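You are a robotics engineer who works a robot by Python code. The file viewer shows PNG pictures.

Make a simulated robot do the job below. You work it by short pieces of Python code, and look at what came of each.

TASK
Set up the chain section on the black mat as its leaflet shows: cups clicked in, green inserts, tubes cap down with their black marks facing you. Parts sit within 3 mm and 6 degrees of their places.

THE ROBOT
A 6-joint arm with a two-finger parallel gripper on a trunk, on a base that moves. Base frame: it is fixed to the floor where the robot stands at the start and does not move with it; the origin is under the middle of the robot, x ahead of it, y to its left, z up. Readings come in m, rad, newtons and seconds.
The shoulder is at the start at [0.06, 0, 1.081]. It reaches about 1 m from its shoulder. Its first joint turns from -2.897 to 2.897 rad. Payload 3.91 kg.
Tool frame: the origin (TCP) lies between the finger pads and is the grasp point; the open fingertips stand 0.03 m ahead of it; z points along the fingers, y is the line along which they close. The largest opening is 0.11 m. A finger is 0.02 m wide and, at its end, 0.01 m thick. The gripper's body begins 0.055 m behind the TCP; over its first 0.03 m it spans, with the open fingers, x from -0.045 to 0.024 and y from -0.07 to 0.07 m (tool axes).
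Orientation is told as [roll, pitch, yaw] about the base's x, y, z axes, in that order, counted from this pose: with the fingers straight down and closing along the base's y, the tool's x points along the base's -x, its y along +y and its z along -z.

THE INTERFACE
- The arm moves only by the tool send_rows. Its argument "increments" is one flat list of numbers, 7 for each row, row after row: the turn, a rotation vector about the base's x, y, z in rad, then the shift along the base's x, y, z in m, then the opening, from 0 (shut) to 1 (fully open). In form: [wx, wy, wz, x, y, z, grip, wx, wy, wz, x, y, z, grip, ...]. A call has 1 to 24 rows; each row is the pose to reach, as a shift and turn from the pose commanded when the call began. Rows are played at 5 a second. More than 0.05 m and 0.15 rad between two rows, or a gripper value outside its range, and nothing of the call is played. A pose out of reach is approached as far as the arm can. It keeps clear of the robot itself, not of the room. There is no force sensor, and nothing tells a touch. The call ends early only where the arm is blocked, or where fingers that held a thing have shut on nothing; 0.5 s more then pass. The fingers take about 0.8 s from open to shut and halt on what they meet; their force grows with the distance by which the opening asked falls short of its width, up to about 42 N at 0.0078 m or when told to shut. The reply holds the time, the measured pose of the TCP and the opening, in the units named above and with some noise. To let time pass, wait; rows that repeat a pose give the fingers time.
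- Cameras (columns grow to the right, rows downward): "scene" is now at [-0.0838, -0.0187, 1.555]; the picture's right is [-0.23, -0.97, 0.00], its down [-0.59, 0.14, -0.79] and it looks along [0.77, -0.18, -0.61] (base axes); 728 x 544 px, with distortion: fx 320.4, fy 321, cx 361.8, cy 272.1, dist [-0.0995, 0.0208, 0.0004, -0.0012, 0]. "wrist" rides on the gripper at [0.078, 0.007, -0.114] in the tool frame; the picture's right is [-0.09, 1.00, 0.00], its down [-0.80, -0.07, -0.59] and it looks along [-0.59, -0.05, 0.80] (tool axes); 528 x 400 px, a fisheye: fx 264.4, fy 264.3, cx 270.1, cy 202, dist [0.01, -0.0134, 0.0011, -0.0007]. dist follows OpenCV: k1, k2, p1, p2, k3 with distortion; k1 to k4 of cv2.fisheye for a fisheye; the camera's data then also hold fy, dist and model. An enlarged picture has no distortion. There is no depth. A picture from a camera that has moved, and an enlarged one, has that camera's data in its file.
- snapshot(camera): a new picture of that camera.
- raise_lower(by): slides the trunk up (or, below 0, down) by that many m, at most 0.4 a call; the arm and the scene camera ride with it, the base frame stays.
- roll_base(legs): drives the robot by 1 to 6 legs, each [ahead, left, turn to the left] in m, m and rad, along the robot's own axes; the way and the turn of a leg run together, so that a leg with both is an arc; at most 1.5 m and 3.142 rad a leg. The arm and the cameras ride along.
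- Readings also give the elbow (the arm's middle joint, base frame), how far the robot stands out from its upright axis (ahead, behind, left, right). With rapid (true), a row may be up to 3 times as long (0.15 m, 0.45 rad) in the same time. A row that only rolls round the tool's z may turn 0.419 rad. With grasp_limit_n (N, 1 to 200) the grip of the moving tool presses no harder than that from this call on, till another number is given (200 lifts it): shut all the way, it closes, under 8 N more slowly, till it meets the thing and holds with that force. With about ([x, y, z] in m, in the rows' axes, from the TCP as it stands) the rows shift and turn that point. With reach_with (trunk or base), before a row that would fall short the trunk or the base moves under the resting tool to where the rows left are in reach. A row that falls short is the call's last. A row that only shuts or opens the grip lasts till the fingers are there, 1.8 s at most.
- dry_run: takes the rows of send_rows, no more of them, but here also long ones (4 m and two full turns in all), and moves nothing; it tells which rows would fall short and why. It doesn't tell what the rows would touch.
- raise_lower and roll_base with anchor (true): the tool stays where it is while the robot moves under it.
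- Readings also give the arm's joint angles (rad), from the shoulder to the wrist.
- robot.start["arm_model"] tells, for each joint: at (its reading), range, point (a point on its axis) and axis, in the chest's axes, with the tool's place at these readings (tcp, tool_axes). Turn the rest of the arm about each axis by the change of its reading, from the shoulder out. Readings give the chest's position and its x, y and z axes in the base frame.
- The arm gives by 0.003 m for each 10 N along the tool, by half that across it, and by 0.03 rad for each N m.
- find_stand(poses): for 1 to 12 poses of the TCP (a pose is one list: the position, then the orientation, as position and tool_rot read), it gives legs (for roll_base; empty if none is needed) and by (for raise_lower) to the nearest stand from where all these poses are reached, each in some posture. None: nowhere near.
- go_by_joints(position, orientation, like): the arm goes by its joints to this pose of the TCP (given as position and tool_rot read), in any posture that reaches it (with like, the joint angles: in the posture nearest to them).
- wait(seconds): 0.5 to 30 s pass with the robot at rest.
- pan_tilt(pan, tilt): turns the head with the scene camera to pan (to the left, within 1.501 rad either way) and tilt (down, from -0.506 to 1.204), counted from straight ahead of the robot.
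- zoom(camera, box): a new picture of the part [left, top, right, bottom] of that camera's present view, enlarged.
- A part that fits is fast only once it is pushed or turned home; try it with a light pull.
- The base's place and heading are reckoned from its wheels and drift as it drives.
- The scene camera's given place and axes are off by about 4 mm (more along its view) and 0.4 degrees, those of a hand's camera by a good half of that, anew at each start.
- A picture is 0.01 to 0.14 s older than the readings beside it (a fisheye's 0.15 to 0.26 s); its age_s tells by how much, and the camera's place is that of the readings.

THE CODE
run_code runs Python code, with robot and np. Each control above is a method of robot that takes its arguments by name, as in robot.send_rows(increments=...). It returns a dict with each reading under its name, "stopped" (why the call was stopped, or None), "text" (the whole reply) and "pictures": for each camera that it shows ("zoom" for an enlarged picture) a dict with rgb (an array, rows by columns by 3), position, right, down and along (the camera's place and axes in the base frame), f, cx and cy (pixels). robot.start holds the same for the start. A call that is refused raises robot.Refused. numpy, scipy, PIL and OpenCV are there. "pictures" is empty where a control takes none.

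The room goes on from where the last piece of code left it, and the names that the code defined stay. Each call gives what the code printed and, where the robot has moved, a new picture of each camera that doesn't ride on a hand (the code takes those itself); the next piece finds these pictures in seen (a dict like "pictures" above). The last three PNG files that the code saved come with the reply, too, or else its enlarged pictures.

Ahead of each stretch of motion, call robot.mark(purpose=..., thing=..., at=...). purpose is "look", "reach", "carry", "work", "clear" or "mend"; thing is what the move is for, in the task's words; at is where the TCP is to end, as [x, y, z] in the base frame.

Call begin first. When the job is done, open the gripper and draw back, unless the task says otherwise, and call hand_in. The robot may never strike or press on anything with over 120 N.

Request:
begin()

```text
The code runs in /workdir/runs/start0.
t: 0.0
position: [0.4491, 0.2223, 1.1732]
tool_rot: [0.0, 0.0, 0.001]
opening: 0.11
joint angles: [-0.663, 0.351, 0.0, 1.424, 0.0, 1.365, 0.663]
elbow: [0.1382, 0.062, 1.5033]
trunk travel left (down, up): [-0.496, 0.044]
robot x, y, heading: [-0.0025, 0.0011, -0.003]
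stands out: [0.5, 0.28, 0.325, 0.28]
chest position: [0.001, 0.0015, 1.0801]
chest axes: [[1.0, 0.0, -0.0006], [0.0, 1.0, -0.0007], [0.0006, 0.0007, 1.0]]
head pan, tilt: [-0.229, 0.653]
at 0 s; pictures: scene
```

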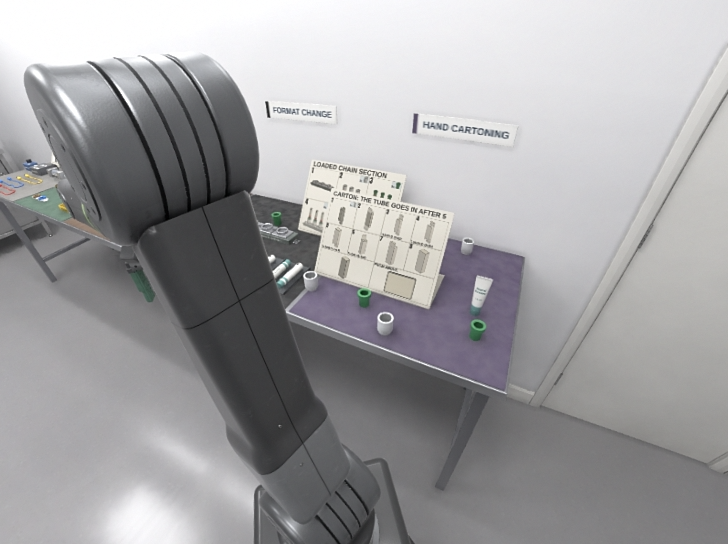

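```python
import json
from PIL import Image
print({k:v for k,v in robot.start.items() if k not in('pictures',)})
def save(p,name):
    Image.fromarray(np.asarray(p['rgb']).astype(np.uint8)).save(name)
def info(p): return {k:v for k,v in p.items() if k!='rgb'}
r=robot.zoom(camera='scene',box=[290,145,470,280]); p=r['pictures']['zoom']; save(p,'a.png'); print(info(p),p['rgb'].shape)
r=robot.zoom(camera='scene',box=[220,185,380,305]); p=r['pictures']['zoom']; save(p,'b.png')
r=robot.snapshot(camera='wrist'); p=r['pictures']['wrist']; save(p,'c.png'); print(info(p))
print(info(robot.start['pictures']['scene']))
```

```text
{'stopped': None, 'text': 't: 0.0\nposition: [0.4491, 0.2223, 1.1732]\ntool_rot: [0.0, 0.0, 0.001]\nopening: 0.11\njoint angles: [-0.663, 0.351, 0.0, 1.424, 0.0, 1.365, 0.663]\nelbow: [0.1382, 0.062, 1.5033]\ntrunk travel left (down, up): [-0.496, 0.044]\nrobot x, y, heading: [-0.0025, 0.0011, -0.003]\nstands out: [0.5, 0.28, 0.325, 0.28]\nchest position: [0.001, 0.0015, 1.0801]\nchest axes: [[1.0, 0.0, -0.0006], [0.0, 1.0, -0.0007], [0.0006, 0.0007, 1.0]]\nhead pan, tilt: [-0.229, 0.653]', 't': 0.0, 'position': [0.4491, 0.2223, 1.1732], 'tool_rot': [0.0, 0.0, 0.001], 'opening': 0.11, 'joint angles': [-0.663, 0.351, 0.0, 1.424, 0.0, 1.365, 0.663], 'elbow': [0.1382, 0.062, 1.5033], 'trunk travel left (down, up)': [-0.496, 0.044], 'robot x, y, heading': [-0.0025, 0.0011, -0.003], 'stands out': [0.5, 0.28, 0.325, 0.28], 'chest position': [0.001, 0.0015, 1.0801], 'chest axes': [[1.0, 0.0, -0.0006], [0.0, 1.0, -0.0007], [0.0006, 0.0007, 1.0]], 'head pan, tilt': [-0.229, 0.653], 'arm_model': {'at': [-0.66392, 0.35099, 0.0, 1.42489, 0.0, 1.36572, 0.66392], 'range': [[-2.86234, 2.86234], [-1.46608, 2.05949], [0.0, 0.0], [0.03491, 2.6529], [-2.86234, 2.86234], [-2.00713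, 2.00713], [-3.00197, 3.00197]], 'point': [[0.0595, -0.0007, -0.1798], [0.0594, -0.0008, 0.0002], [0.0943, 0.0265, 0.1213], [0.1386, 0.0611, 0.4212], [0.2195, 0.1244, 0.3489], [0.4484, 0.2208, 0.2992], [0.4484, 0.2209, 0.2292]], 'axis': [[0.0006, 0.0007, -1.0], [-0.6162, 0.7876, 0.0002], [0.0, 0.0, 0.0], [-0.6162, 0.7876, 0.0002], [0.7712, 0.6034, -0.2028], [-0.6162, 0.7876, 0.0002], [0.0005, 0.0006, -1.0]], 'slides': [False, False, False, False, False, False, False], 'tcp': [0.4485, 0.221, 0.0942], 'tool_axes': [[-1.0, 0.0001, -0.0005], [0.0001, 1.0, 0.0006], [0.0005, 0.0006, -1.0]]}}
{'position': array([-0.0838, -0.0187,  1.555 ]), 'right': array([-2.269e-01, -9.739e-01,  8.000e-04]), 'down': array([-0.5914,  0.1371, -0.7946]), 'along': array([ 0.7738, -0.1808, -0.6071]), 'f': 1255.8, 'cx': 288.9, 'cy': 511.3, 'age_s': 0.043} (543, 728, 3)
{'position': array([0.3715, 0.2296, 1.2877]), 'right': array([0.0882, 0.9961, 0.001 ]), 'down': array([ 0.8005, -0.0713,  0.5951]), 'along': array([ 0.5928, -0.0517, -0.8037]), 'f': 264.4, 'cx': 270.1, 'cy': 202.0, 'fy': 264.3, 'dist': array([ 0.01  , -0.0134,  0.0011, -0.0007]), 'model': 'fisheye', 'age_s': 0.242}
{'position': array([-0.0838, -0.0187,  1.555 ]), 'right': array([-2.269e-01, -9.739e-01,  8.000e-04]), 'down': array([-0.5914,  0.1371, -0.7946]), 'along': array([ 0.7738, -0.1808, -0.6071]), 'f': 320.4, 'cx': 361.8, 'cy': 272.1, 'fy': 321.0, 'dist': array([-0.0995,  0.0208,  0.0004, -0.0012,  0.    ]), 'model': 'radial', 'age_s': 0.043}
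at 0 s; pictures: a.png, b.png, c.png
```

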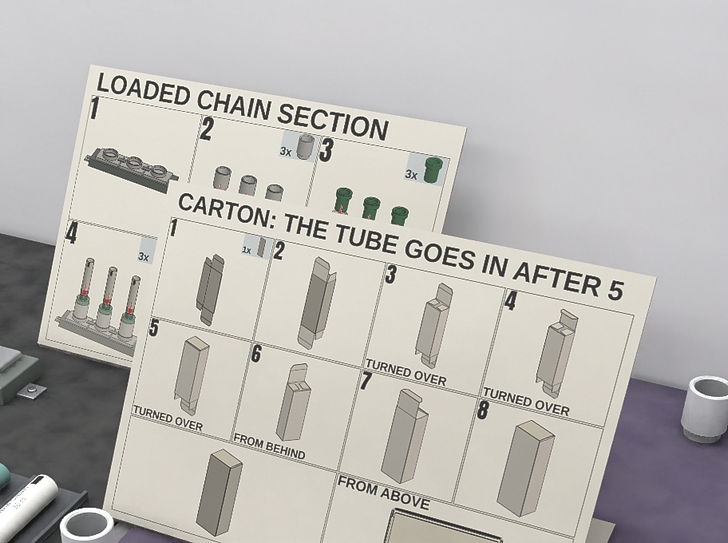

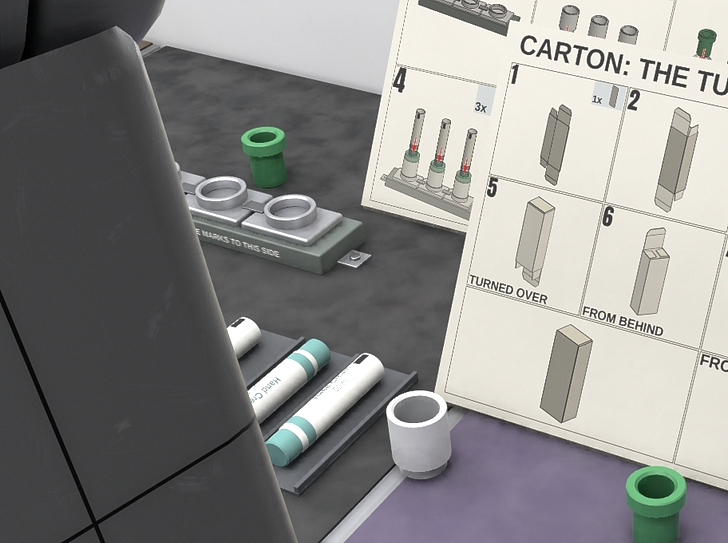

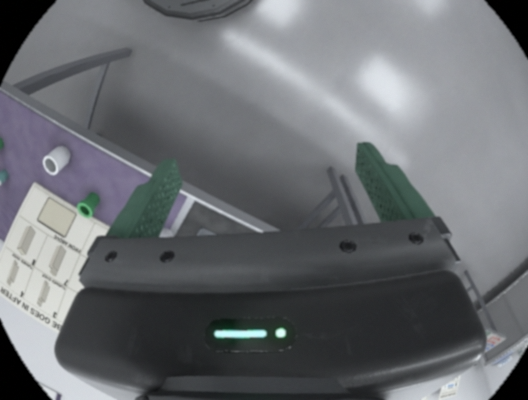

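```python
import cv2
from scipy.spatial.transform import Rotation as Rot
def ray(p,u,v):
    f=p['f']; fy=p.get('fy',f)
    K=np.array([[f,0,p['cx']],[0,fy,p['cy']],[0,0,1.]])
    pt=np.array([[[u,v]]],float)
    if p.get('model')=='fisheye': x,y=cv2.fisheye.undistortPoints(pt,K,np.array(p['dist']))[0,0]
    elif p.get('dist') is not None: x,y=cv2.undistortPointsIter(pt,K,np.array(p['dist']),None,None,(3,100,1e-9))[0,0]
    else: x,y=(u-p['cx'])/f,(v-p['cy'])/fy
    d=x*np.array(p['right'])+y*np.array(p['down'])+np.array(p['along'])
    return np.array(p['position'],float),d/np.linalg.norm(d)
def onz(p,u,v,z):
    o,d=ray(p,u,v); return o+d*(z-o[2])/d[2]
def proj(p,X):
    X=np.atleast_2d(np.array(X,float)); R=np.array([p['right'],p['down'],p['along']])
    c=(X-p['position'])@R.T
    f=p['f']; fy=p.get('fy',f)
    K=np.array([[f,0,p['cx']],[0,fy,p['cy']],[0,0,1.]])
    if p.get('model')=='fisheye': return cv2.fisheye.projectPoints(c[None],np.zeros(3),np.zeros(3),K,np.array(p['dist']))[0].reshape(-1,2)
    d=np.array(p['dist']) if p.get('dist') is not None else np.zeros(5)
    return cv2.projectPoints(c,np.zeros(3),np.zeros(3),K,d)[0].reshape(-1,2)
def tri(*obs):
    A=np.zeros((3,3));b=np.zeros(3);rs=[]
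    for p,u,v in obs:
        o,d=ray(p,u,v); M=np.eye(3)-np.outer(d,d); A+=M;b+=M@o; rs.append((o,M))
    X=np.linalg.solve(A,b); return X,[float(np.linalg.norm(M@(X-o))) for o,M in rs]
np.set_printoptions(precision=4,suppress=True,linewidth=160)
S0=robot.start['pictures']['scene']; W0=p
print(tri((S0,385.5,317),(W0,51,164)))
print(tri((S0,364,292.5),(W0,84,211)))
for z in (0.75,0.8,0.85):
  print(z,[onz(S0,u,v,z)[:2] for u,v in [(287,311),(506,391),(525,257),(252,194)]])
print('floor',onz(S0,440,488,0),onz(S0,535,405,0),onz(S0,53,281,0))
r=robot.zoom(camera='scene',box=[0,130,200,290]); save(r['pictures']['zoom'],'a.png')
r=robot.zoom(camera='scene',box=[270,220,540,420]); save(r['pictures']['zoom'],'b.png')
```

```text
(array([ 0.5093, -0.2243,  0.9213]), [0.0011250779666050572, 0.00112507796660505])
(array([ 0.6294, -0.1925,  0.9192]), [0.002029603329104658, 0.0020296033291049252])
0.75 [array([0.7793, 0.0552]), array([ 0.3059, -0.5333]), array([ 0.8847, -1.0073]), array([1.8749, 0.2254])]
0.8 [array([0.7257, 0.0506]), array([ 0.2817, -0.5013]), array([ 0.8246, -0.9459]), array([1.7532, 0.2102])]
0.85 [array([0.6721, 0.046 ]), array([ 0.2575, -0.4693]), array([ 0.7644, -0.8845]), array([1.6316, 0.195 ])]
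floor [ 0.3111 -0.4638  0.    ] [ 0.551  -1.1202  0.    ] [2.3637 2.0595 0.    ]
at 0 s; pictures: a.png, b.png
```

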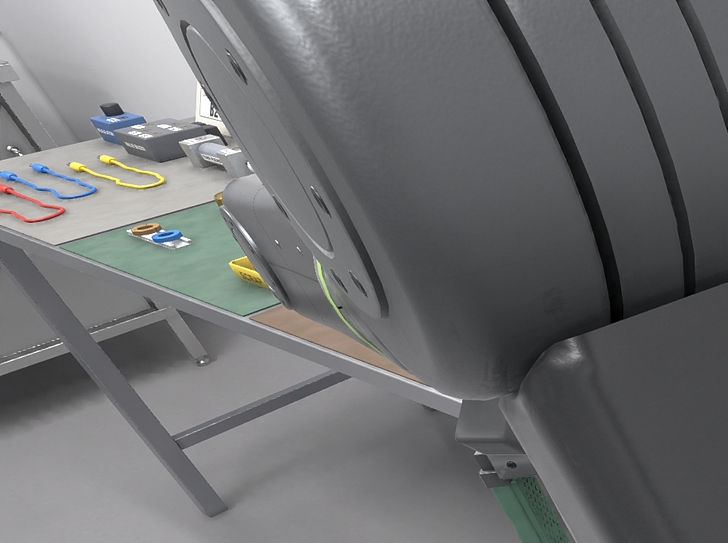

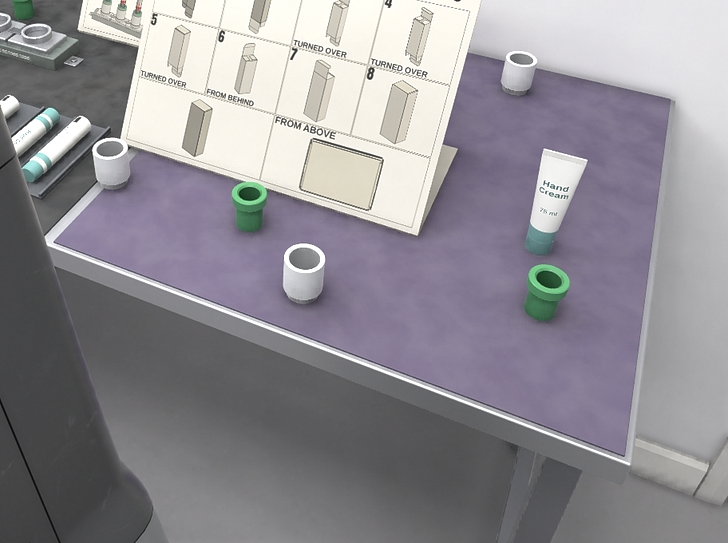

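```python
def zoom(cam,u,v,w,name=None):
    W,H=(728,544) if cam=='scene' else (528,400)
    h=w*H/W
    l=min(max(u-w/2,0),W-w); t=min(max(v-h/2,0),H-h)
    r=robot.zoom(camera=cam,box=[int(round(l)),int(round(t)),int(round(l+w)),int(round(t+h))]); p=r['pictures']['zoom']
    if name: save(p,name)
    return p
Z0a=zoom('scene',376,310,90,'a.png')
Z0b=zoom('scene',300,278,90,'b.png')
Z0c=zoom('scene',280,226,90,'c.png')
Z0d=zoom('scene',468,246,90)
Z0e=zoom('scene',478,320,90)
Z0f=zoom('scene',385,240,200)
for z in (Z0a,Z0b,Z0c): print(info(z))
```

```text
{'position': array([-0.0838, -0.0187,  1.555 ]), 'right': array([-0.2269, -0.9739,  0.0008]), 'down': array([-0.5914,  0.1371, -0.7946]), 'along': array([ 0.7738, -0.1808, -0.6071]), 'f': 2536.8, 'cx': 250.0, 'cy': -30.7, 'age_s': 0.043}
{'position': array([-0.0838, -0.0187,  1.555 ]), 'right': array([-0.2269, -0.9739,  0.0008]), 'down': array([-0.5914,  0.1371, -0.7946]), 'along': array([ 0.7738, -0.1808, -0.6071]), 'f': 2533.4, 'cx': 857.3, 'cy': 224.4, 'age_s': 0.043}
{'position': array([-0.0838, -0.0187,  1.555 ]), 'right': array([-0.2269, -0.9739,  0.0008]), 'down': array([-0.5914,  0.1371, -0.7946]), 'along': array([ 0.7738, -0.1808, -0.6071]), 'f': 2499.9, 'cx': 1012.5, 'cy': 637.4, 'age_s': 0.043}
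at 0 s; pictures: a.png, b.png, c.png
```

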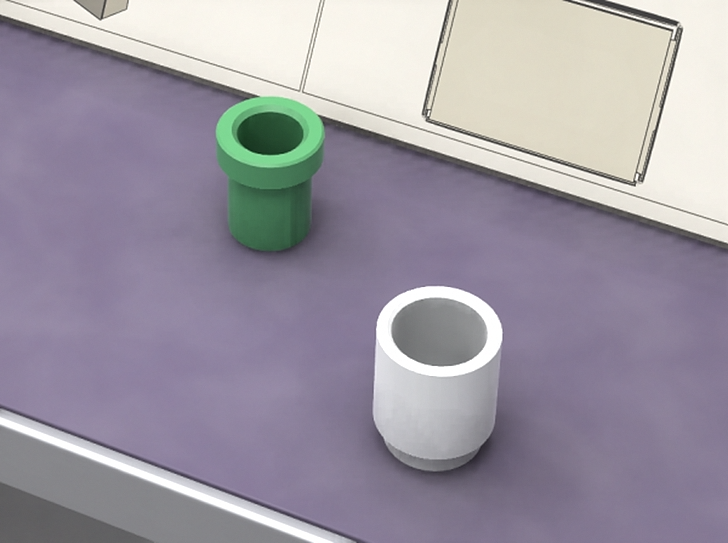

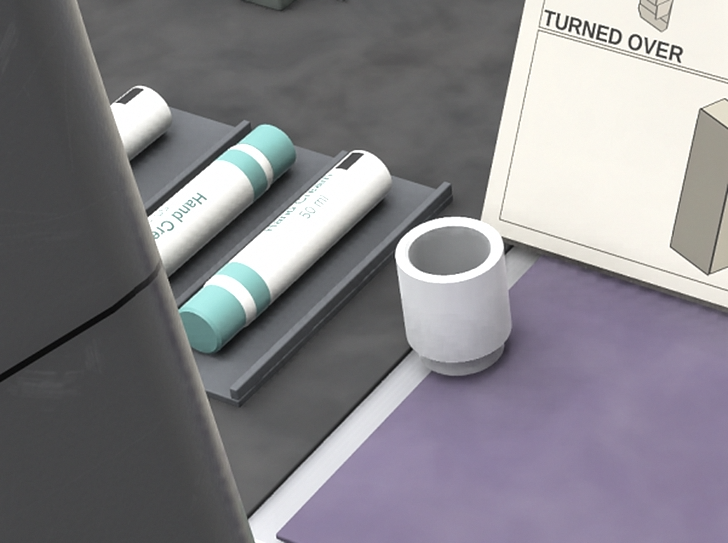

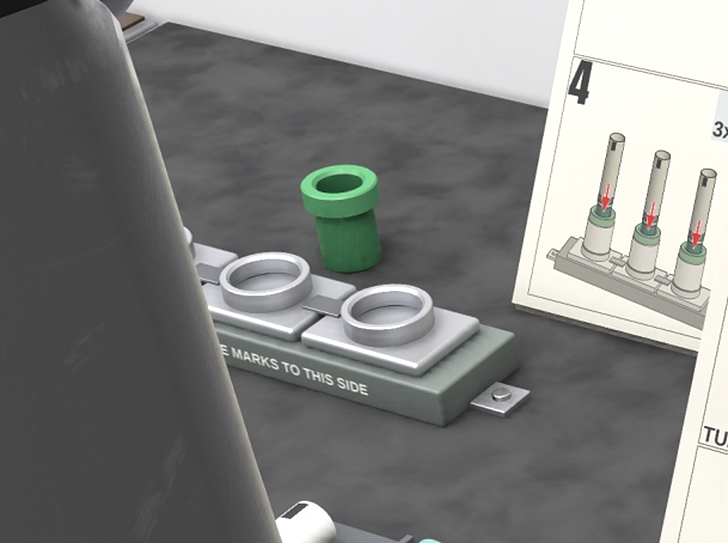

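```python
save(Z0d,'a.png');save(Z0e,'b.png');save(Z0f,'c.png')
zt=0.868
e1=onz(S0,287,311,zt);e2=onz(S0,506,391,zt)
L=(e1-e2);L/=np.linalg.norm(L);A=np.array([L[1],-L[0],0]);print(A,L,np.arctan2(A[1],A[0]))
def al(X): X=np.array(X); return np.array([X@A,X@L,X[2]])
pts=dict(e1=e1,e2=e2,back=onz(S0,525,257,zt),blackfar=onz(Z0c,168,22,zt),cup1=onz(Z0a,439,331,.922),cup2=onz(Z0b,449,250,.922),cup3=onz(S0,468,240,.922),
 ins1=onz(Z0a,270,131,.918),ins2=onz(S0,479,324.5,.918),ins3=onz(Z0c,340,182,.918),ringR=onz(Z0c,387,307,.905),ringM=onz(Z0c,265,273,.905),
 tcap=onz(Z0b,200,330,.885),tend=onz(Z0b,368,175,.885),lf1L=onz(Z0b,480,235,zt),lf1R=onz(S0,429,308,zt),lf2L=onz(Z0c,513,305,zt))
for k,v in pts.items(): print(k,v,al(v))
```

```text
[ 0.7791 -0.6268  0.    ] [0.6268 0.7791 0.    ] -0.6775002511264593
e1 [0.6528 0.0443 0.868 ] [0.4808 0.4437 0.868 ]
e2 [ 0.2488 -0.4578  0.868 ] [ 0.4808 -0.2008  0.868 ]
back [ 0.7428 -0.8624  0.868 ] [ 1.1193 -0.2063  0.868 ]
blackfar [1.578  0.1722 0.868 ] [1.1215 1.1234 0.868 ]
cup1 [ 0.5072 -0.2242  0.922 ] [0.5357 0.1433 0.922 ]
cup2 [ 0.7438 -0.0418  0.922 ] [0.6057 0.4337 0.922 ]
cup3 [ 0.8273 -0.6463  0.922 ] [1.0497 0.015  0.922 ]
ins1 [ 0.6274 -0.1928  0.918 ] [0.6096 0.2431 0.918 ]
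ins2 [ 0.426  -0.4676  0.918 ] [ 0.6251 -0.0973  0.918 ]
ins3 [1.2142 0.0587 0.918 ] [0.9092 0.8069 0.918 ]
ringR [1.0922 0.0392 0.905 ] [0.8264 0.7152 0.905 ]
ringM [1.1432 0.1009 0.905 ] [0.8275 0.7952 0.905 ]
tcap [0.7615 0.0625 0.885 ] [0.5542 0.526  0.885 ]
tend [ 0.855  -0.0135  0.885 ] [0.6746 0.5255 0.885 ]
lf1L [ 0.8221 -0.0583  0.868 ] [0.6771 0.4699 0.868 ]
lf1R [ 0.5668 -0.3847  0.868 ] [0.6827 0.0555 0.868 ]
lf2L [ 1.1458 -0.0248  0.868 ] [0.9083 0.6989 0.868 ]
at 0 s; pictures: a.png, b.png, c.png
```

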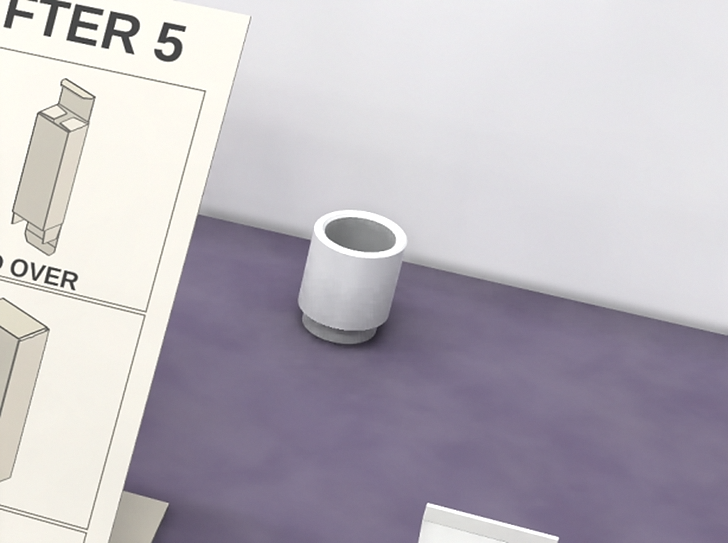

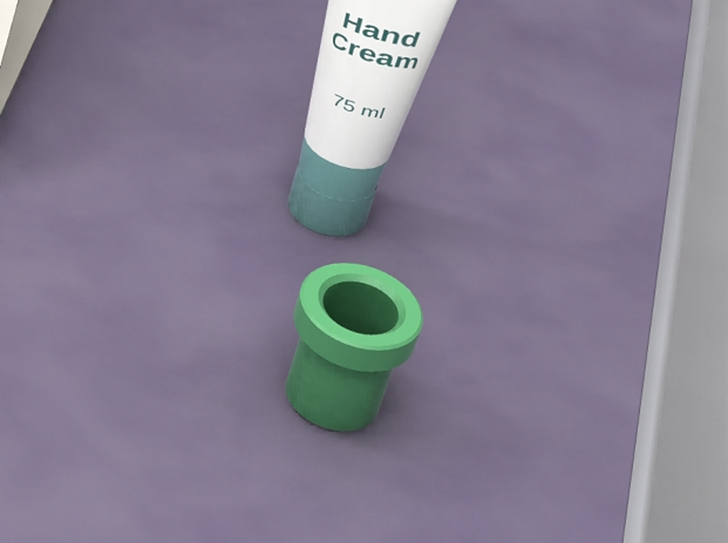

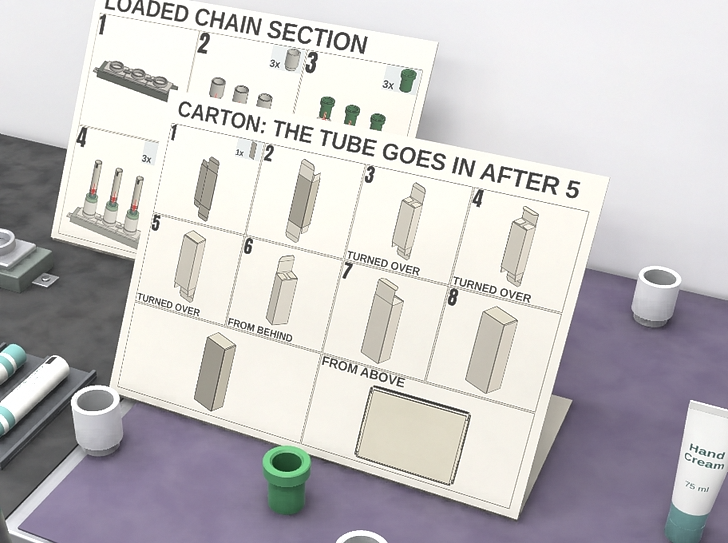

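```python
from scipy.optimize import least_squares
Zv=np.array([0,0,1.])
def W(a,l,z): return a*A+l*L+z*Zv
def onplane(p,u,v,n,c):
    o,d=ray(p,u,v); return o+d*(c-o@n)/(d@n)
print('lf1 top',al(onplane(Z0f,608,177,L,0.056)),al(onplane(Z0f,172,93,L,0.47)),'foot',al(onz(Z0f,572,400,zt)),al(onz(Z0f,518,517,zt)),al(onz(Z0f,113,385,zt)))
print('lf2', al(onz(Z0f,50,240,zt)),al(onplane(S0,312,159,L,0.70)),al(onplane(Z0f,438,41,L,0.286)))
print('cream',al(onz(Z0e,329,207,zt)), al(onplane(S0,485,277,A,0.72)))
AM=robot.start['arm_model']
q0=np.array(AM['at']);Pj=np.array(AM['point']);Ax=np.array(AM['axis']);RNG=np.array(AM['range'])
IDX=[0,1,3,4,5,6]
def fk(q,full=False):
    R=np.eye(3);t=np.zeros(3);Ts=[]
    for i in range(7):
        if i!=2:
            Ri=Rot.from_rotvec(Ax[i]/np.linalg.norm(Ax[i])*(q[i]-q0[i])).as_matrix()
            t=t+R@(Pj[i]-Ri@Pj[i]);R=R@Ri
        Ts.append((R,t))
    p=R@np.array(AM['tcp'])+t;Rt=R@np.array(AM['tool_axes']).T
    return (p,Rt,Ts) if full else (p,Rt)
R0=np.diag([-1.,1,-1])
def Rrpy(r): return Rot.from_euler('xyz',r).as_matrix()@R0
def rpy(R): return Rot.from_matrix(R@R0.T).as_euler('xyz')
HA=np.arctan2(A[1],A[0])
def Rtool(psi,th,roll=0):
    # psi: heading from table normal (deg), th: lean of fingers toward heading, roll about tool z
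    return Rot.from_euler('z',HA+np.radians(psi)).as_matrix()@Rot.from_euler('y',-np.radians(th)).as_matrix()@R0@Rot.from_euler('z',np.radians(roll)).as_matrix()
def chest(a,l,h,z=1.08): return (Rot.from_euler('z',HA+np.radians(h)).as_matrix(),W(a,l,z))
def ik(p,R,C,qi):
    pc=C[0].T@(p-C[1]);Rc=C[0].T@R
    def f(x):
        q=np.zeros(7);q[IDX]=x;pp,RR=fk(q)
        return np.r_[pp-pc,0.3*Rot.from_matrix(RR@Rc.T).as_rotvec()]
    s=least_squares(f,np.array(qi)[IDX],method='lm');q=np.zeros(7);q[IDX]=s.x
    return q,np.linalg.norm(s.fun)
wc=Pj[4]+Ax[4]*((Pj[5]-Pj[4])@Ax[4])
def spheres(q,C):
    p,R,T=fk(q,True);out=[]
    tr=lambda i,x:T[i][0]@x+T[i][1]
    def seg(n,a,b,r,k=8):
        for s in np.linspace(0,1,k): out.append((n,C[0]@(a+(b-a)*s)+C[1],r))
    seg('upper',tr(1,Pj[1]),tr(1,Pj[3]),0.08)
    seg('fore',tr(3,Pj[4]-0.1*Ax[4]),tr(3,wc),0.055,14)
    seg('wrist',tr(3,wc),tr(5,Pj[5]),0.055,3)
    seg('wrist',tr(5,Pj[5]),tr(5,Pj[6]),0.05,3)
    seg('grip',p+R@[-.01,-.06,-.09],p+R@[-.01,.06,-.09],0.04,5)
    seg('cam',p+R@[.078,0,-.12],p+R@[.078,0,-.12],0.03,1)
    return out
def rectd(x,o,e1,e2):
    d=x-o;s=np.clip(d@e1/(e1@e1),0,1);t=np.clip(d@e2/(e2@e2),0,1);return np.linalg.norm(d-s*e1-t*e2)
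```

```text
lf1 top [0.8348 0.056  1.1239] [0.8306 0.47   1.123 ] foot [0.8663 0.0531 0.868 ] [0.682  0.0544 0.868 ] [0.6905 0.4738 0.868 ]
lf2 [0.9034 0.6975 0.868 ] [1.0609 0.7    1.1281] [1.0674 0.286  1.1242]
cream [ 0.7243 -0.0784  0.868 ] [ 0.72   -0.0777  1.0091]
at 0 s; pictures: none, as the robot has not moved
```

```python
OB={'lf1':(np.array([.685,.054,zt]),np.array([.15,0,.257]),np.array([0,.42,0])),
    'lf2':(np.array([.905,.284,zt]),np.array([.155,0,.257]),np.array([0,.416,0])),
    'wall':(np.array([1.13,-2,0]),np.array([0,0,3.]),np.array([0,5.,0])),
    'cream':(np.array([.724,-.103,zt]),np.array([0,0,.145]),np.array([0,.05,0])),
    'table':(np.array([.475,-.21,zt]),np.array([.65,0,0]),np.array([0,3.,0]))}
def clear(q,C):
    res={}
    for n,x,r in spheres(q,C):
        x=al(x)
        for k,o in OB.items():
            d=rectd(x,*o)-r
            if k not in res or d<res[k][0]: res[k]=(round(float(d),3),n)
    return res
for st in [(0.18,-.15,39),(0.18,-.25,39),(0.2,-.32,39),(0.2,-.32,10)]:
  C=chest(*st)
  for psi,th in [(15,25),(15,35),(40,25),(40,35),(60,30)]:
    q,e=ik(W(1.05,.015,.908),Rtool(psi,th),C,[0.3,1.0,0,0.6,0,1.0,0])
    print(st,psi,th,q.round(2),round(e,4),clear(q,C))
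```

```text
(0.18, -0.15, 39) 15 25 [ 0.45  1.34  0.    0.47  0.02  0.9  -0.04] 0.0 {'lf1': (-0.028, 'fore'), 'lf2': (0.18, 'grip'), 'wall': (0.052, 'grip'), 'cream': (0.093, 'fore'), 'table': (0.086, 'cam')}
(0.18, -0.15, 39) 15 35 [ 0.45  1.27  0.    0.67  0.03  0.59 -0.06] 0.0 {'lf1': (-0.026, 'fore'), 'lf2': (0.183, 'grip'), 'wall': (0.066, 'grip'), 'cream': (0.094, 'fore'), 'table': (0.064, 'cam')}
(0.18, -0.15, 39) 40 25 [ 0.5   1.37  0.    0.35  0.24  1.05 -0.6 ] 0.0 {'lf1': (0.002, 'fore'), 'lf2': (0.202, 'grip'), 'wall': (0.024, 'grip'), 'cream': (0.083, 'fore'), 'table': (0.086, 'cam')}
(0.18, -0.15, 39) 40 35 [ 0.53  1.31  0.    0.51  0.42  0.83 -0.75] 0.0 {'lf1': (0.019, 'fore'), 'lf2': (0.211, 'grip'), 'wall': (0.035, 'grip'), 'cream': (0.091, 'fore'), 'table': (0.064, 'cam')}
(0.18, -0.15, 39) 60 30 [ 0.55  1.43  0.    0.23  0.44  1.19 -1.02] 0.0 {'lf1': (0.034, 'fore'), 'lf2': (0.23, 'grip'), 'wall': (0.006, 'grip'), 'cream': (0.067, 'fore'), 'table': (0.075, 'cam')}
(0.18, -0.25, 39) 15 25 [ 0.32  1.41  0.    0.32 -0.05  0.98  0.11] 0.0 {'lf1': (-0.014, 'fore'), 'lf2': (0.18, 'grip'), 'wall': (0.052, 'grip'), 'cream': (0.063, 'fore'), 'table': (0.086, 'cam')}
(0.18, -0.25, 39) 15 35 [ 0.32  1.33  0.    0.56 -0.09  0.64  0.16] 0.0 {'lf1': (-0.014, 'fore'), 'lf2': (0.183, 'grip'), 'wall': (0.066, 'grip'), 'cream': (0.068, 'fore'), 'table': (0.064, 'cam')}
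(0.18, -0.25, 39) 40 25 [ 0.37  1.44  0.    0.21  0.18  1.09 -0.44] 0.0 {'lf1': (0.017, 'fore'), 'lf2': (0.202, 'grip'), 'wall': (0.024, 'grip'), 'cream': (0.058, 'fore'), 'table': (0.086, 'cam')}
(0.18, -0.25, 39) 40 35 [ 0.39  1.36  0.    0.43  0.32  0.81 -0.57] 0.0 {'lf1': (0.03, 'fore'), 'lf2': (0.211, 'grip'), 'wall': (0.035, 'grip'), 'cream': (0.075, 'fore'), 'table': (0.064, 'cam')}
(0.18, -0.25, 39) 60 30 [ 0.43  1.48  0.    0.11  0.39  1.19 -0.87] 0.0 {'lf1': (0.051, 'fore'), 'lf2': (0.23, 'grip'), 'wall': (0.006, 'grip'), 'cream': (0.048, 'fore'), 'table': (0.075, 'cam')}
(0.2, -0.32, 39) 15 25 [ 0.23  1.43  0.    0.29 -0.1   0.99  0.22] 0.0 {'lf1': (-0.003, 'fore'), 'lf2': (0.18, 'grip'), 'wall': (0.052, 'grip'), 'cream': (0.055, 'fore'), 'table': (0.086, 'cam')}
(0.2, -0.32, 39) 15 35 [ 0.22  1.34  0.    0.55 -0.18  0.66  0.31] 0.0 {'lf1': (-0.004, 'fore'), 'lf2': (0.183, 'grip'), 'wall': (0.066, 'grip'), 'cream': (0.059, 'fore'), 'table': (0.064, 'cam')}
(0.2, -0.32, 39) 40 25 [ 0.28  1.44  0.    0.22  0.14  1.07 -0.34] 0.0 {'lf1': (0.027, 'fore'), 'lf2': (0.202, 'grip'), 'wall': (0.024, 'grip'), 'cream': (0.058, 'fore'), 'table': (0.086, 'cam')}
(0.2, -0.32, 39) 40 35 [ 0.29  1.35  0.    0.45  0.25  0.77 -0.44] 0.0 {'lf1': (0.037, 'fore'), 'lf2': (0.211, 'grip'), 'wall': (0.035, 'grip'), 'cream': (0.074, 'fore'), 'table': (0.064, 'cam')}
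(0.2, -0.32, 39) 60 30 [ 0.33  1.46  0.    0.15  0.36  1.13 -0.79] 0.0 {'lf1': (0.061, 'fore'), 'lf2': (0.23, 'grip'), 'wall': (0.006, 'grip'), 'cream': (0.054, 'fore'), 'table': (0.075, 'cam')}
(0.2, -0.32, 10) 15 25 [-0.31  1.43  0.    0.3  -0.11  0.99  0.27] 0.0 {'lf1': (0.002, 'fore'), 'lf2': (0.18, 'grip'), 'wall': (0.052, 'grip'), 'cream': (0.055, 'fore'), 'table': (0.086, 'cam')}
(0.2, -0.32, 10) 15 35 [-0.32  1.34  0.    0.56 -0.22  0.65  0.37] 0.0 {'lf1': (0.0, 'fore'), 'lf2': (0.183, 'grip'), 'wall': (0.066, 'grip'), 'cream': (0.057, 'fore'), 'table': (0.064, 'cam')}
(0.2, -0.32, 10) 40 25 [-0.27  1.43  0.    0.24  0.12  1.05 -0.3 ] 0.0 {'lf1': (0.031, 'fore'), 'lf2': (0.202, 'grip'), 'wall': (0.024, 'grip'), 'cream': (0.06, 'fore'), 'table': (0.086, 'cam')}
(0.2, -0.32, 10) 40 35 [-0.25  1.35  0.    0.47  0.23  0.75 -0.39] 0.0 {'lf1': (0.039, 'fore'), 'lf2': (0.211, 'grip'), 'wall': (0.035, 'grip'), 'cream': (0.076, 'fore'), 'table': (0.064, 'cam')}
(0.2, -0.32, 10) 60 30 [-0.21  1.45  0.    0.19  0.35  1.1  -0.76] 0.0 {'lf1': (0.065, 'fore'), 'lf2': (0.23, 'grip'), 'wall': (0.006, 'grip'), 'cream': (0.059, 'fore'), 'table': (0.075, 'cam')}
at 0 s; pictures: none, as the robot has not moved
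```

```python
for st in [(0.25,-.44,39),(0.32,-.50,39),(0.32,-.50,65),(0.42,-.54,65)]:
  C=chest(*st)
  print('corner dist',np.hypot(st[0]-.475,st[1]+.21))
  for psi,th in [(25,15),(25,25),(35,20),(35,30),(45,25)]:
    q,e=ik(W(1.05,.015,.908),Rtool(psi,th),C,[0.3,1.0,0,0.6,0,1.0,0])
    print(st,psi,th,q.round(2),round(e,4),clear(q,C))
zoom('scene',560,420,330,'a.png');zoom('scene',340,475,190,'b.png');
print(al(onz(S0,728,544,0)),al(onz(S0,720,470,0)),al(onz(S0,560,544,0)))
```

```text
corner dist 0.3217530108639234
(0.25, -0.44, 39) 25 15 [ 0.09  1.66  0.   -0.25 -0.04  1.46  0.15] 0.0087 {'lf1': (0.032, 'fore'), 'lf2': (0.186, 'grip'), 'wall': (0.035, 'grip'), 'cream': (-0.009, 'fore'), 'table': (0.089, 'grip')}
(0.25, -0.44, 39) 25 25 [ 0.08  1.45  0.    0.24 -0.08  1.02  0.19] 0.0 {'lf1': (0.024, 'fore'), 'lf2': (0.187, 'grip'), 'wall': (0.041, 'grip'), 'cream': (0.051, 'fore'), 'table': (0.086, 'cam')}
(0.25, -0.44, 39) 35 20 [ 0.1   1.54  0.    0.01  0.01  1.24 -0.03] 0.0 {'lf1': (0.037, 'fore'), 'lf2': (0.193, 'grip'), 'wall': (0.023, 'grip'), 'cream': (0.029, 'fore'), 'table': (0.088, 'grip')}
(0.25, -0.44, 39) 35 30 [ 0.1   1.39  0.    0.38  0.02  0.85 -0.04] 0.0 {'lf1': (0.038, 'fore'), 'lf2': (0.201, 'grip'), 'wall': (0.035, 'grip'), 'cream': (0.065, 'fore'), 'table': (0.075, 'cam')}
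(0.25, -0.44, 39) 45 25 [ 0.12  1.46  0.    0.19  0.11  1.07 -0.26] 0.0 {'lf1': (0.048, 'fore'), 'lf2': (0.207, 'grip'), 'wall': (0.018, 'grip'), 'cream': (0.056, 'fore'), 'table': (0.086, 'cam')}
corner dist 0.32882366094914767
(0.32, -0.5, 39) 25 15 [-0.02  1.47  0.    0.16 -0.07  1.26  0.28] 0.0 {'lf1': (0.037, 'fore'), 'lf2': (0.182, 'grip'), 'wall': (0.027, 'grip'), 'cream': (0.059, 'fore'), 'table': (0.09, 'grip')}
(0.32, -0.5, 39) 25 25 [-0.04  1.35  0.    0.48 -0.15  0.9   0.35] 0.0 {'lf1': (0.032, 'fore'), 'lf2': (0.187, 'grip'), 'wall': (0.041, 'grip'), 'cream': (0.08, 'fore'), 'table': (0.086, 'cam')}
(0.32, -0.5, 39) 35 20 [-0.02  1.39  0.    0.35 -0.03  1.06  0.1 ] 0.0 {'lf1': (0.043, 'fore'), 'lf2': (0.193, 'grip'), 'wall': (0.023, 'grip'), 'cream': (0.08, 'fore'), 'table': (0.088, 'grip')}
(0.32, -0.5, 39) 35 30 [-0.02  1.3   0.    0.59 -0.07  0.73  0.13] 0.0 {'lf1': (0.044, 'fore'), 'lf2': (0.201, 'grip'), 'wall': (0.035, 'grip'), 'cream': (0.087, 'fore'), 'table': (0.075, 'cam')}
(0.32, -0.5, 39) 45 25 [ 0.    1.34  0.    0.46  0.06  0.91 -0.13] 0.0 {'lf1': (0.056, 'fore'), 'lf2': (0.207, 'grip'), 'wall': (0.018, 'grip'), 'cream': (0.093, 'fore'), 'table': (0.086, 'cam')}
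corner dist 0.32882366094914767
(0.32, -0.5, 65) 25 15 [ 0.46  1.52  0.    0.05 -0.06  1.31  0.24] 0.0 {'lf1': (0.036, 'fore'), 'lf2': (0.182, 'grip'), 'wall': (0.027, 'grip'), 'cream': (0.041, 'fore'), 'table': (0.09, 'grip')}
(0.32, -0.5, 65) 25 25 [ 0.45  1.37  0.    0.42 -0.13  0.93  0.3 ] 0.0 {'lf1': (0.03, 'fore'), 'lf2': (0.187, 'grip'), 'wall': (0.041, 'grip'), 'cream': (0.073, 'fore'), 'table': (0.086, 'cam')}
(0.32, -0.5, 65) 35 20 [ 0.47  1.42  0.    0.27 -0.02  1.1   0.06] 0.0 {'lf1': (0.041, 'fore'), 'lf2': (0.193, 'grip'), 'wall': (0.023, 'grip'), 'cream': (0.069, 'fore'), 'table': (0.088, 'grip')}
(0.32, -0.5, 65) 35 30 [ 0.47  1.33  0.    0.53 -0.04  0.76  0.07] 0.0 {'lf1': (0.042, 'fore'), 'lf2': (0.201, 'grip'), 'wall': (0.035, 'grip'), 'cream': (0.082, 'fore'), 'table': (0.075, 'cam')}
(0.32, -0.5, 65) 45 25 [ 0.49  1.37  0.    0.39  0.07  0.95 -0.17] 0.0 {'lf1': (0.054, 'fore'), 'lf2': (0.207, 'grip'), 'wall': (0.018, 'grip'), 'cream': (0.085, 'fore'), 'table': (0.086, 'cam')}
corner dist 0.33455193916640213
(0.42, -0.54, 65) 25 15 [ 0.34  1.28  0.    0.58 -0.11  1.04  0.41] 0.0 {'lf1': (0.043, 'fore'), 'lf2': (0.182, 'grip'), 'wall': (0.027, 'grip'), 'cream': (0.117, 'fore'), 'table': (0.09, 'grip')}
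(0.42, -0.54, 65) 25 25 [ 0.32  1.22  0.    0.78 -0.23  0.75  0.52] 0.0 {'lf1': (0.037, 'fore'), 'lf2': (0.187, 'grip'), 'wall': (0.041, 'grip'), 'cream': (0.111, 'fore'), 'table': (0.086, 'cam')}
(0.42, -0.54, 65) 35 20 [ 0.34  1.24  0.    0.69 -0.08  0.87  0.22] 0.0 {'lf1': (0.049, 'fore'), 'lf2': (0.193, 'grip'), 'wall': (0.023, 'grip'), 'cream': (0.122, 'fore'), 'table': (0.088, 'grip')}
(0.42, -0.54, 65) 35 30 [ 0.34  1.19  0.    0.87 -0.17  0.58  0.31] 0.0 {'lf1': (0.05, 'fore'), 'lf2': (0.201, 'grip'), 'wall': (0.035, 'grip'), 'cream': (0.111, 'fore'), 'table': (0.075, 'cam')}
(0.42, -0.54, 65) 45 25 [ 0.36  1.21  0.    0.76  0.01  0.73 -0.01] 0.0 {'lf1': (0.06, 'fore'), 'lf2': (0.207, 'grip'), 'wall': (0.018, 'grip'), 'cream': (0.127, 'fore'), 'table': (0.086, 'cam')}
[ 0.8038 -1.2967  0.    ] [ 1.1321 -1.3887  0.    ] [ 0.5233 -0.6681  0.    ]
at 0 s; pictures: a.png, b.png
```

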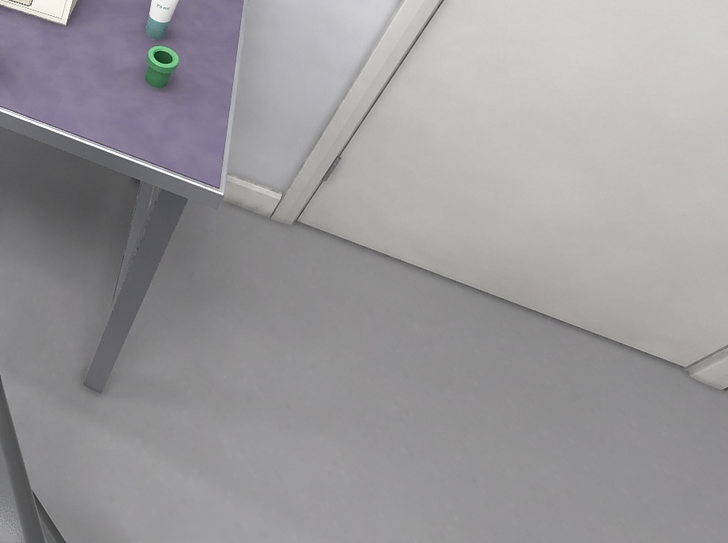

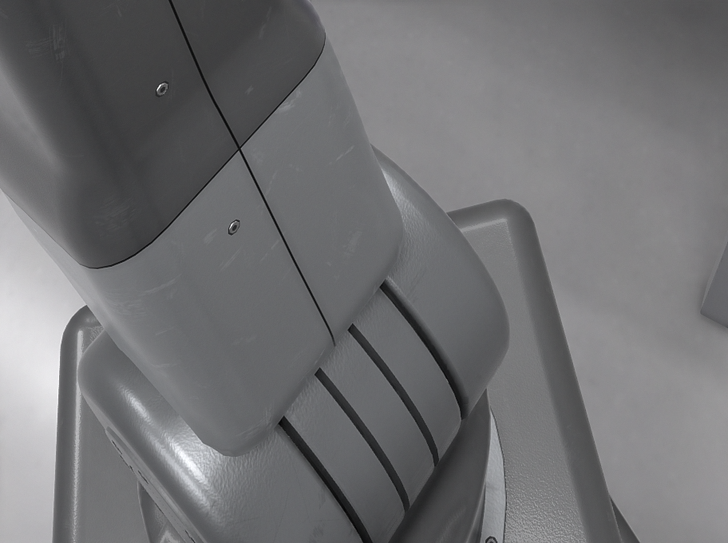

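```python
from scipy.spatial.transform import Slerp
from scipy.ndimage import gaussian_filter1d
ST={'last':robot.start}
def meas(r=None):
    r=r or ST['last']; return np.array(r['position']),Rrpy(r['tool_rot'])
def sync(r=None):
    ST['p'],ST['R']=meas(r)
sync();ST['g']=1.0
def curC(r=None):
    r=r or ST['last']; return (np.array(r['chest axes']).T,np.array(r['chest position']))
def plan(wps,vmax=0.046,wmax=0.138,blend=0.8,ease=True,n=None):
    # wps: list of (p,R,g); None keeps the former value
    P=[ST['p']];Rs=[ST['R']];G=[ST['g']]
    for w in wps:
        P.append(P[-1] if w[0] is None else np.array(w[0],float));Rs.append(Rs[-1] if w[1] is None else w[1]);G.append(G[-1] if len(w)<3 or w[2] is None else w[2])
    P=np.array(P);RR=Rot.from_matrix(np.array(Rs))
    vm=[w[3] if len(w)>3 else vmax for w in wps]
    d=[max(np.linalg.norm(P[i+1]-P[i])/vm[i],(RR[i+1]*RR[i].inv()).magnitude()/wmax,1e-3) for i in range(len(P)-1)]
    s=np.r_[0,np.cumsum(d)];N=600;u=np.linspace(0,s[-1],N)
    Q=Slerp(s,RR)(np.clip(u,0,s[-1])).as_quat()
    for i in range(1,N):
        if Q[i]@Q[i-1]<0:Q[i]*=-1
    X=np.c_[np.array([np.interp(u,s,P[:,k]) for k in range(3)]).T,Q,np.interp(u,s,G)]
    if len(wps)>1 and blend>0:
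        Xe=np.r_[2*X[0]-X[:0:-1],X,2*X[-1]-X[-2::-1]]
        X=gaussian_filter1d(Xe,min(blend/s[-1]*N,N/5),axis=0)[N-1:2*N-1]
    if n is None: n=int(np.ceil(s[-1]+(1.2 if ease else 0)))
    wt=np.ones(n)
    if ease and n>2: wt[0]=0.5;wt[-1]=0.3
    t=np.cumsum(wt)/wt.sum()*s[-1]
    Y=np.array([np.interp(t,u,X[:,k]) for k in range(8)]).T
    return [(y[:3],Rot.from_quat(y[3:7]).as_matrix(),float(np.clip(y[7],0,1))) for y in Y]
def incs(rows):
    out=[]
    for p,R,g in rows: out+=list(Rot.from_matrix(R@ST['R'].T).as_rotvec())+list(p-ST['p'])+[g]
    return [float(x) for x in out]
def check(rows,C=None,q=None,verbose=True):
    C=C or curC();q=np.array(ST['last']['joint angles']) if q is None else q;best={};qs=[]
    for p,R,g in rows:
        q,e=ik(p,R,C,q);qs.append(q)
        if e>1e-3 or (q<RNG[:,0]-1e-6).any() or (q>RNG[:,1]+1e-6).any(): print('  ! ik',al(p),q.round(2),e)
        for k,v in clear(q,C).items():
            if k not in best or v[0]<best[k][0]: best[k]=v
    if verbose: print(len(rows),'rows',best,'q end',q.round(2),'max dq',np.abs(np.diff(qs,axis=0)).max(0).round(2) if len(qs)>1 else '')
    return q
def report(r):
    p,R=meas(r);print('t',r['t'],'al',al(p),'err mm',(al(p-ST['p'])*1000).round(1),'rot err',Rot.from_matrix(R@ST['R'].T).as_rotvec().round(4),'open',r['opening'],'q',r['joint angles'],'stopped',r['stopped'])
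def play(rows,**kw):
    for i in range(0,len(rows),24):
        ch=rows[i:i+24];r=robot.send_rows(increments=incs(ch),**kw);ST['last']=r
        ST['p'],ST['R'],ST['g']=ch[-1]
        report(r)
        if r['stopped']: print(r['text']);sync();break
    return r
def grip(w,**kw): return play([(ST['p'],ST['R'],w/0.11)],**kw)
# swing about the shoulder's axis
sh=np.array([0.06,0,0]);wps=[]
for k in range(1,5):
    f=k/4;Rz=Rot.from_euler('z',-1.17*f).as_matrix()
    wps.append((sh+Rz@(ST['p']-sh),Rtool(38.8-30*f,15*f),1-0.25*f))
rows=plan(wps);check(rows);print(al(rows[-1][0]))
robot.mark(purpose='reach',thing='cup at the back of the purple mat',at=list(map(float,W(1.05,.015,.908))))
r=play(rows);print(r['text'])
zoom('scene',225,245,230,'a.png');
```

```text
13 rows {'lf1': (0.331, 'grip'), 'lf2': (0.553, 'grip'), 'wall': (0.6, 'grip'), 'cream': (0.304, 'grip'), 'table': (0.355, 'grip')} q end [ 0.5   0.24  0.    1.58 -0.01  1.06  0.02] max dq [0.11 0.01 0.   0.02 0.02 0.03 0.07]
[0.4947 0.0495 1.1732]
t 3.1 al [0.496  0.0483 1.1746] err mm [ 1.3 -1.2  1.4] rot err [ 0.0022 -0.0038 -0.002 ] open 0.0828 q [0.506, 0.241, 0.0, 1.581, -0.003, 1.058, 0.021] stopped None
t: 3.1
position: [0.4167, -0.2733, 1.1746]
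tool_rot: [0.004, -0.264, -0.527]
opening: 0.0828
joint angles: [0.506, 0.241, 0.0, 1.581, -0.003, 1.058, 0.021]
elbow: [0.1074, -0.0237, 1.5107]
joints allow a turn about the tool's z of: [2.967, -2.967]
trunk travel left (down, up): [-0.496, 0.044]
robot x, y, heading: [-0.0025, 0.0011, -0.003]
stands out: [0.457, 0.28, 0.28, 0.327]
chest position: [0.0003, -0.0011, 1.0804]
chest axes: [[1.0, 0.0, -0.0003], [0.0, 1.0, 0.0006], [0.0003, -0.0006, 1.0]]
head pan, tilt: [-0.229, 0.653]
at 3 s; pictures: scene, a.png
```

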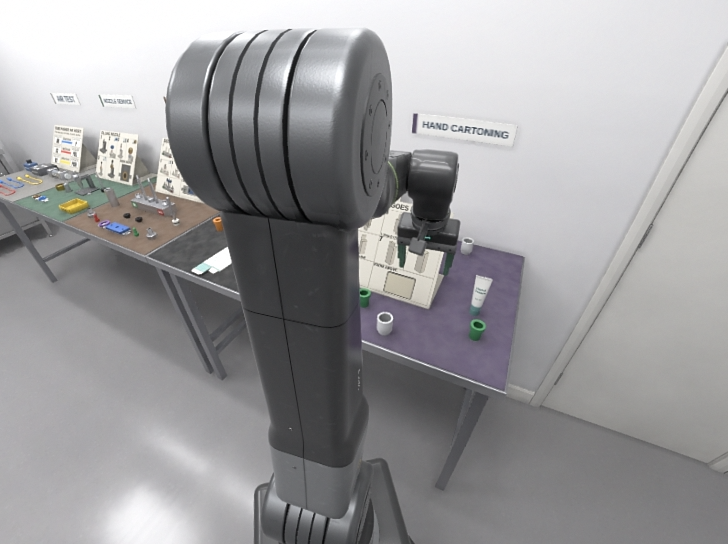

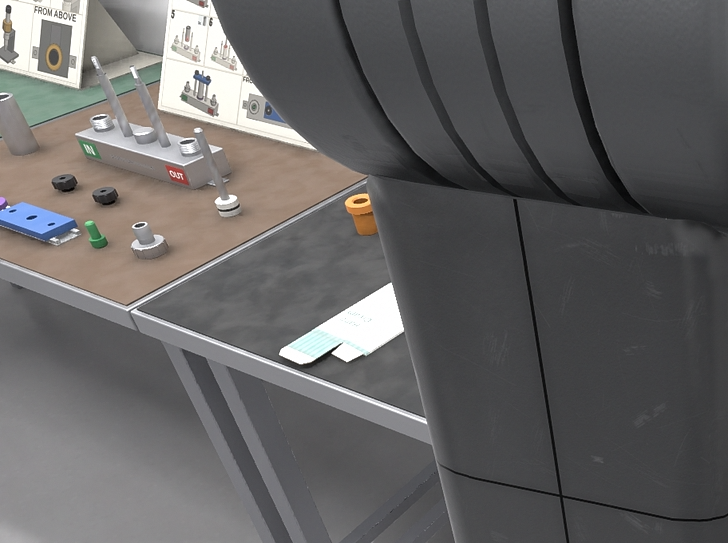

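```python
LOG=[]
def wsnap(name=None,tag=''):
    r=robot.snapshot(camera='wrist');p=r['pictures']['wrist']
    if name: Image.fromarray(p['rgb']).resize((1056,800),Image.LANCZOS).save(name)
    LOG.append((tag,p,{k:v for k,v in r.items() if k!='pictures'}));return p
W1=wsnap('a.png','w1');print(LOG[-1][2])
zoom('scene',425,215,170,'b.png')
robot.mark(purpose='look',thing='floor on the way to the far cup',at=list(map(float,ST['p'])))
r=robot.pan_tilt(pan=-1.45,tilt=1.0);ST['last']=r
```

```text
{'stopped': None, 'text': 'taken', 'taken': ''}
at 5 s; pictures: scene, a.png, b.png
```

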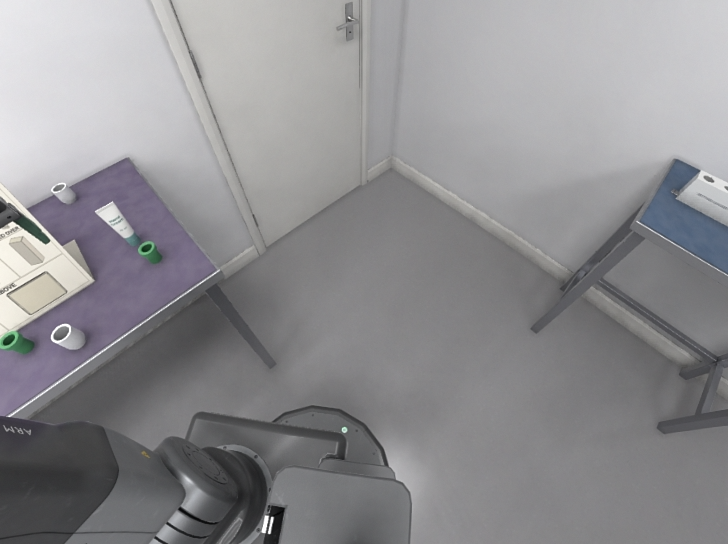

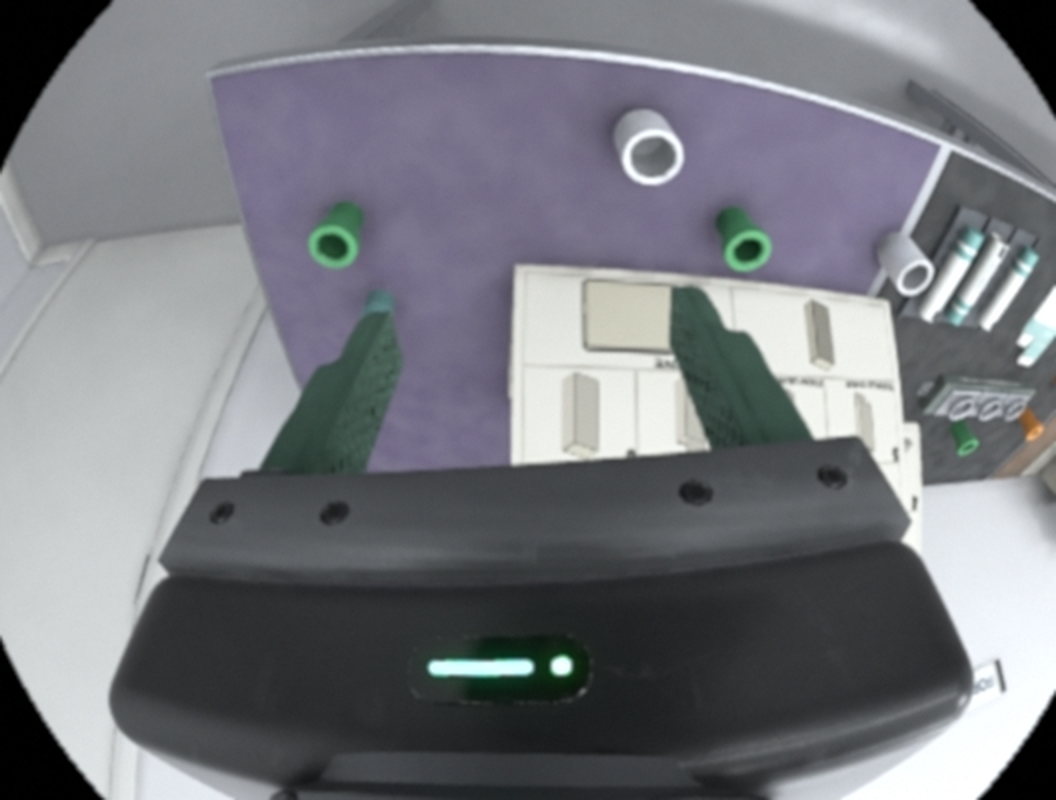

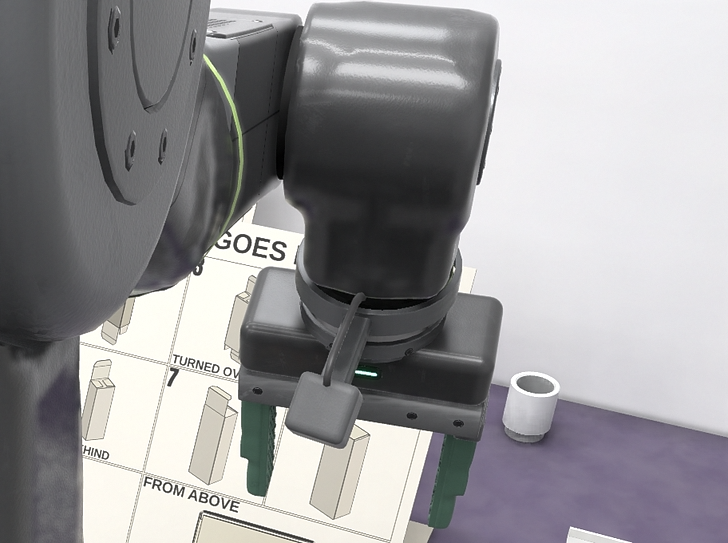

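```python
S1=seen['scene'];print('other table',al(onz(S1,632,222,zt)),al(onz(S1,534,330,0)))
print(al(tri((W1,652/2,155/2),(Z0a,439,331))[0]),al(tri((W1,746/2,247/2),(Z0a,270,131))[0]),al(tri((W1,335/2,244/2),(Z0e,360,305))[0]),al(tri((W1,213/2,78/2),(S0,504,390))[0]))
def leg_to(frm,to):
    # (x,y,heading) -> arc leg
    th=to[2]-frm[2];d=np.array(to[:2])-np.array(frm[:2]);a=frm[2]+th/2
    v=np.array([[np.cos(a),np.sin(a)],[-np.sin(a),np.cos(a)]])@d/np.sinc(th/2/np.pi)
    return [float(v[0]),float(v[1]),float(th)]
def stand(a,l,h): p=W(a,l,0);return [p[0],p[1],HA+np.radians(h)]
leg=leg_to(ST['last']['robot x, y, heading'],stand(0.28,-0.47,60));print(leg)
robot.mark(purpose='reach',thing='cup at the back of the purple mat',at=list(map(float,W(1.05,.015,.908))))
r=robot.pan_tilt(pan=-0.45,tilt=0.65)
r=robot.roll_base(legs=[leg]);ST['last']=r;sync();print(r['text']);print(al(ST['p']))
W2=wsnap('a.png','w2')
```

```text
other table [-0.2119 -1.1456  0.868 ] [-0.268  -1.2341  0.    ]
[0.5428 0.1416 0.9139] [0.6255 0.2472 0.8997] [ 0.6186 -0.0973  0.9247] [ 0.4824 -0.198   0.8715]
[-0.17268405349816904, -0.5232545771718798, 0.37269730007013835]
t: 9.8
position: [0.4075, -0.6494, 1.1745]
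tool_rot: [0.0, -0.262, -0.157]
opening: 0.0828
joint angles: [0.501, 0.239, 0.0, 1.583, -0.007, 1.056, 0.024]
elbow: [0.0304, -0.5293, 1.5103]
trunk travel left (down, up): [-0.496, 0.044]
robot x, y, heading: [-0.0766, -0.5448, 0.366]
stands out: [0.457, 0.28, 0.28, 0.326]
chest position: [-0.0777, -0.545, 1.0806]
chest axes: [[0.9339, 0.3575, -0.0004], [-0.3575, 0.9339, 0.0002], [0.0005, 0.0, 1.0]]
head pan, tilt: [-0.449, 0.649]
[ 0.7246 -0.2505  1.1745]
at 10 s; pictures: scene, a.png
```

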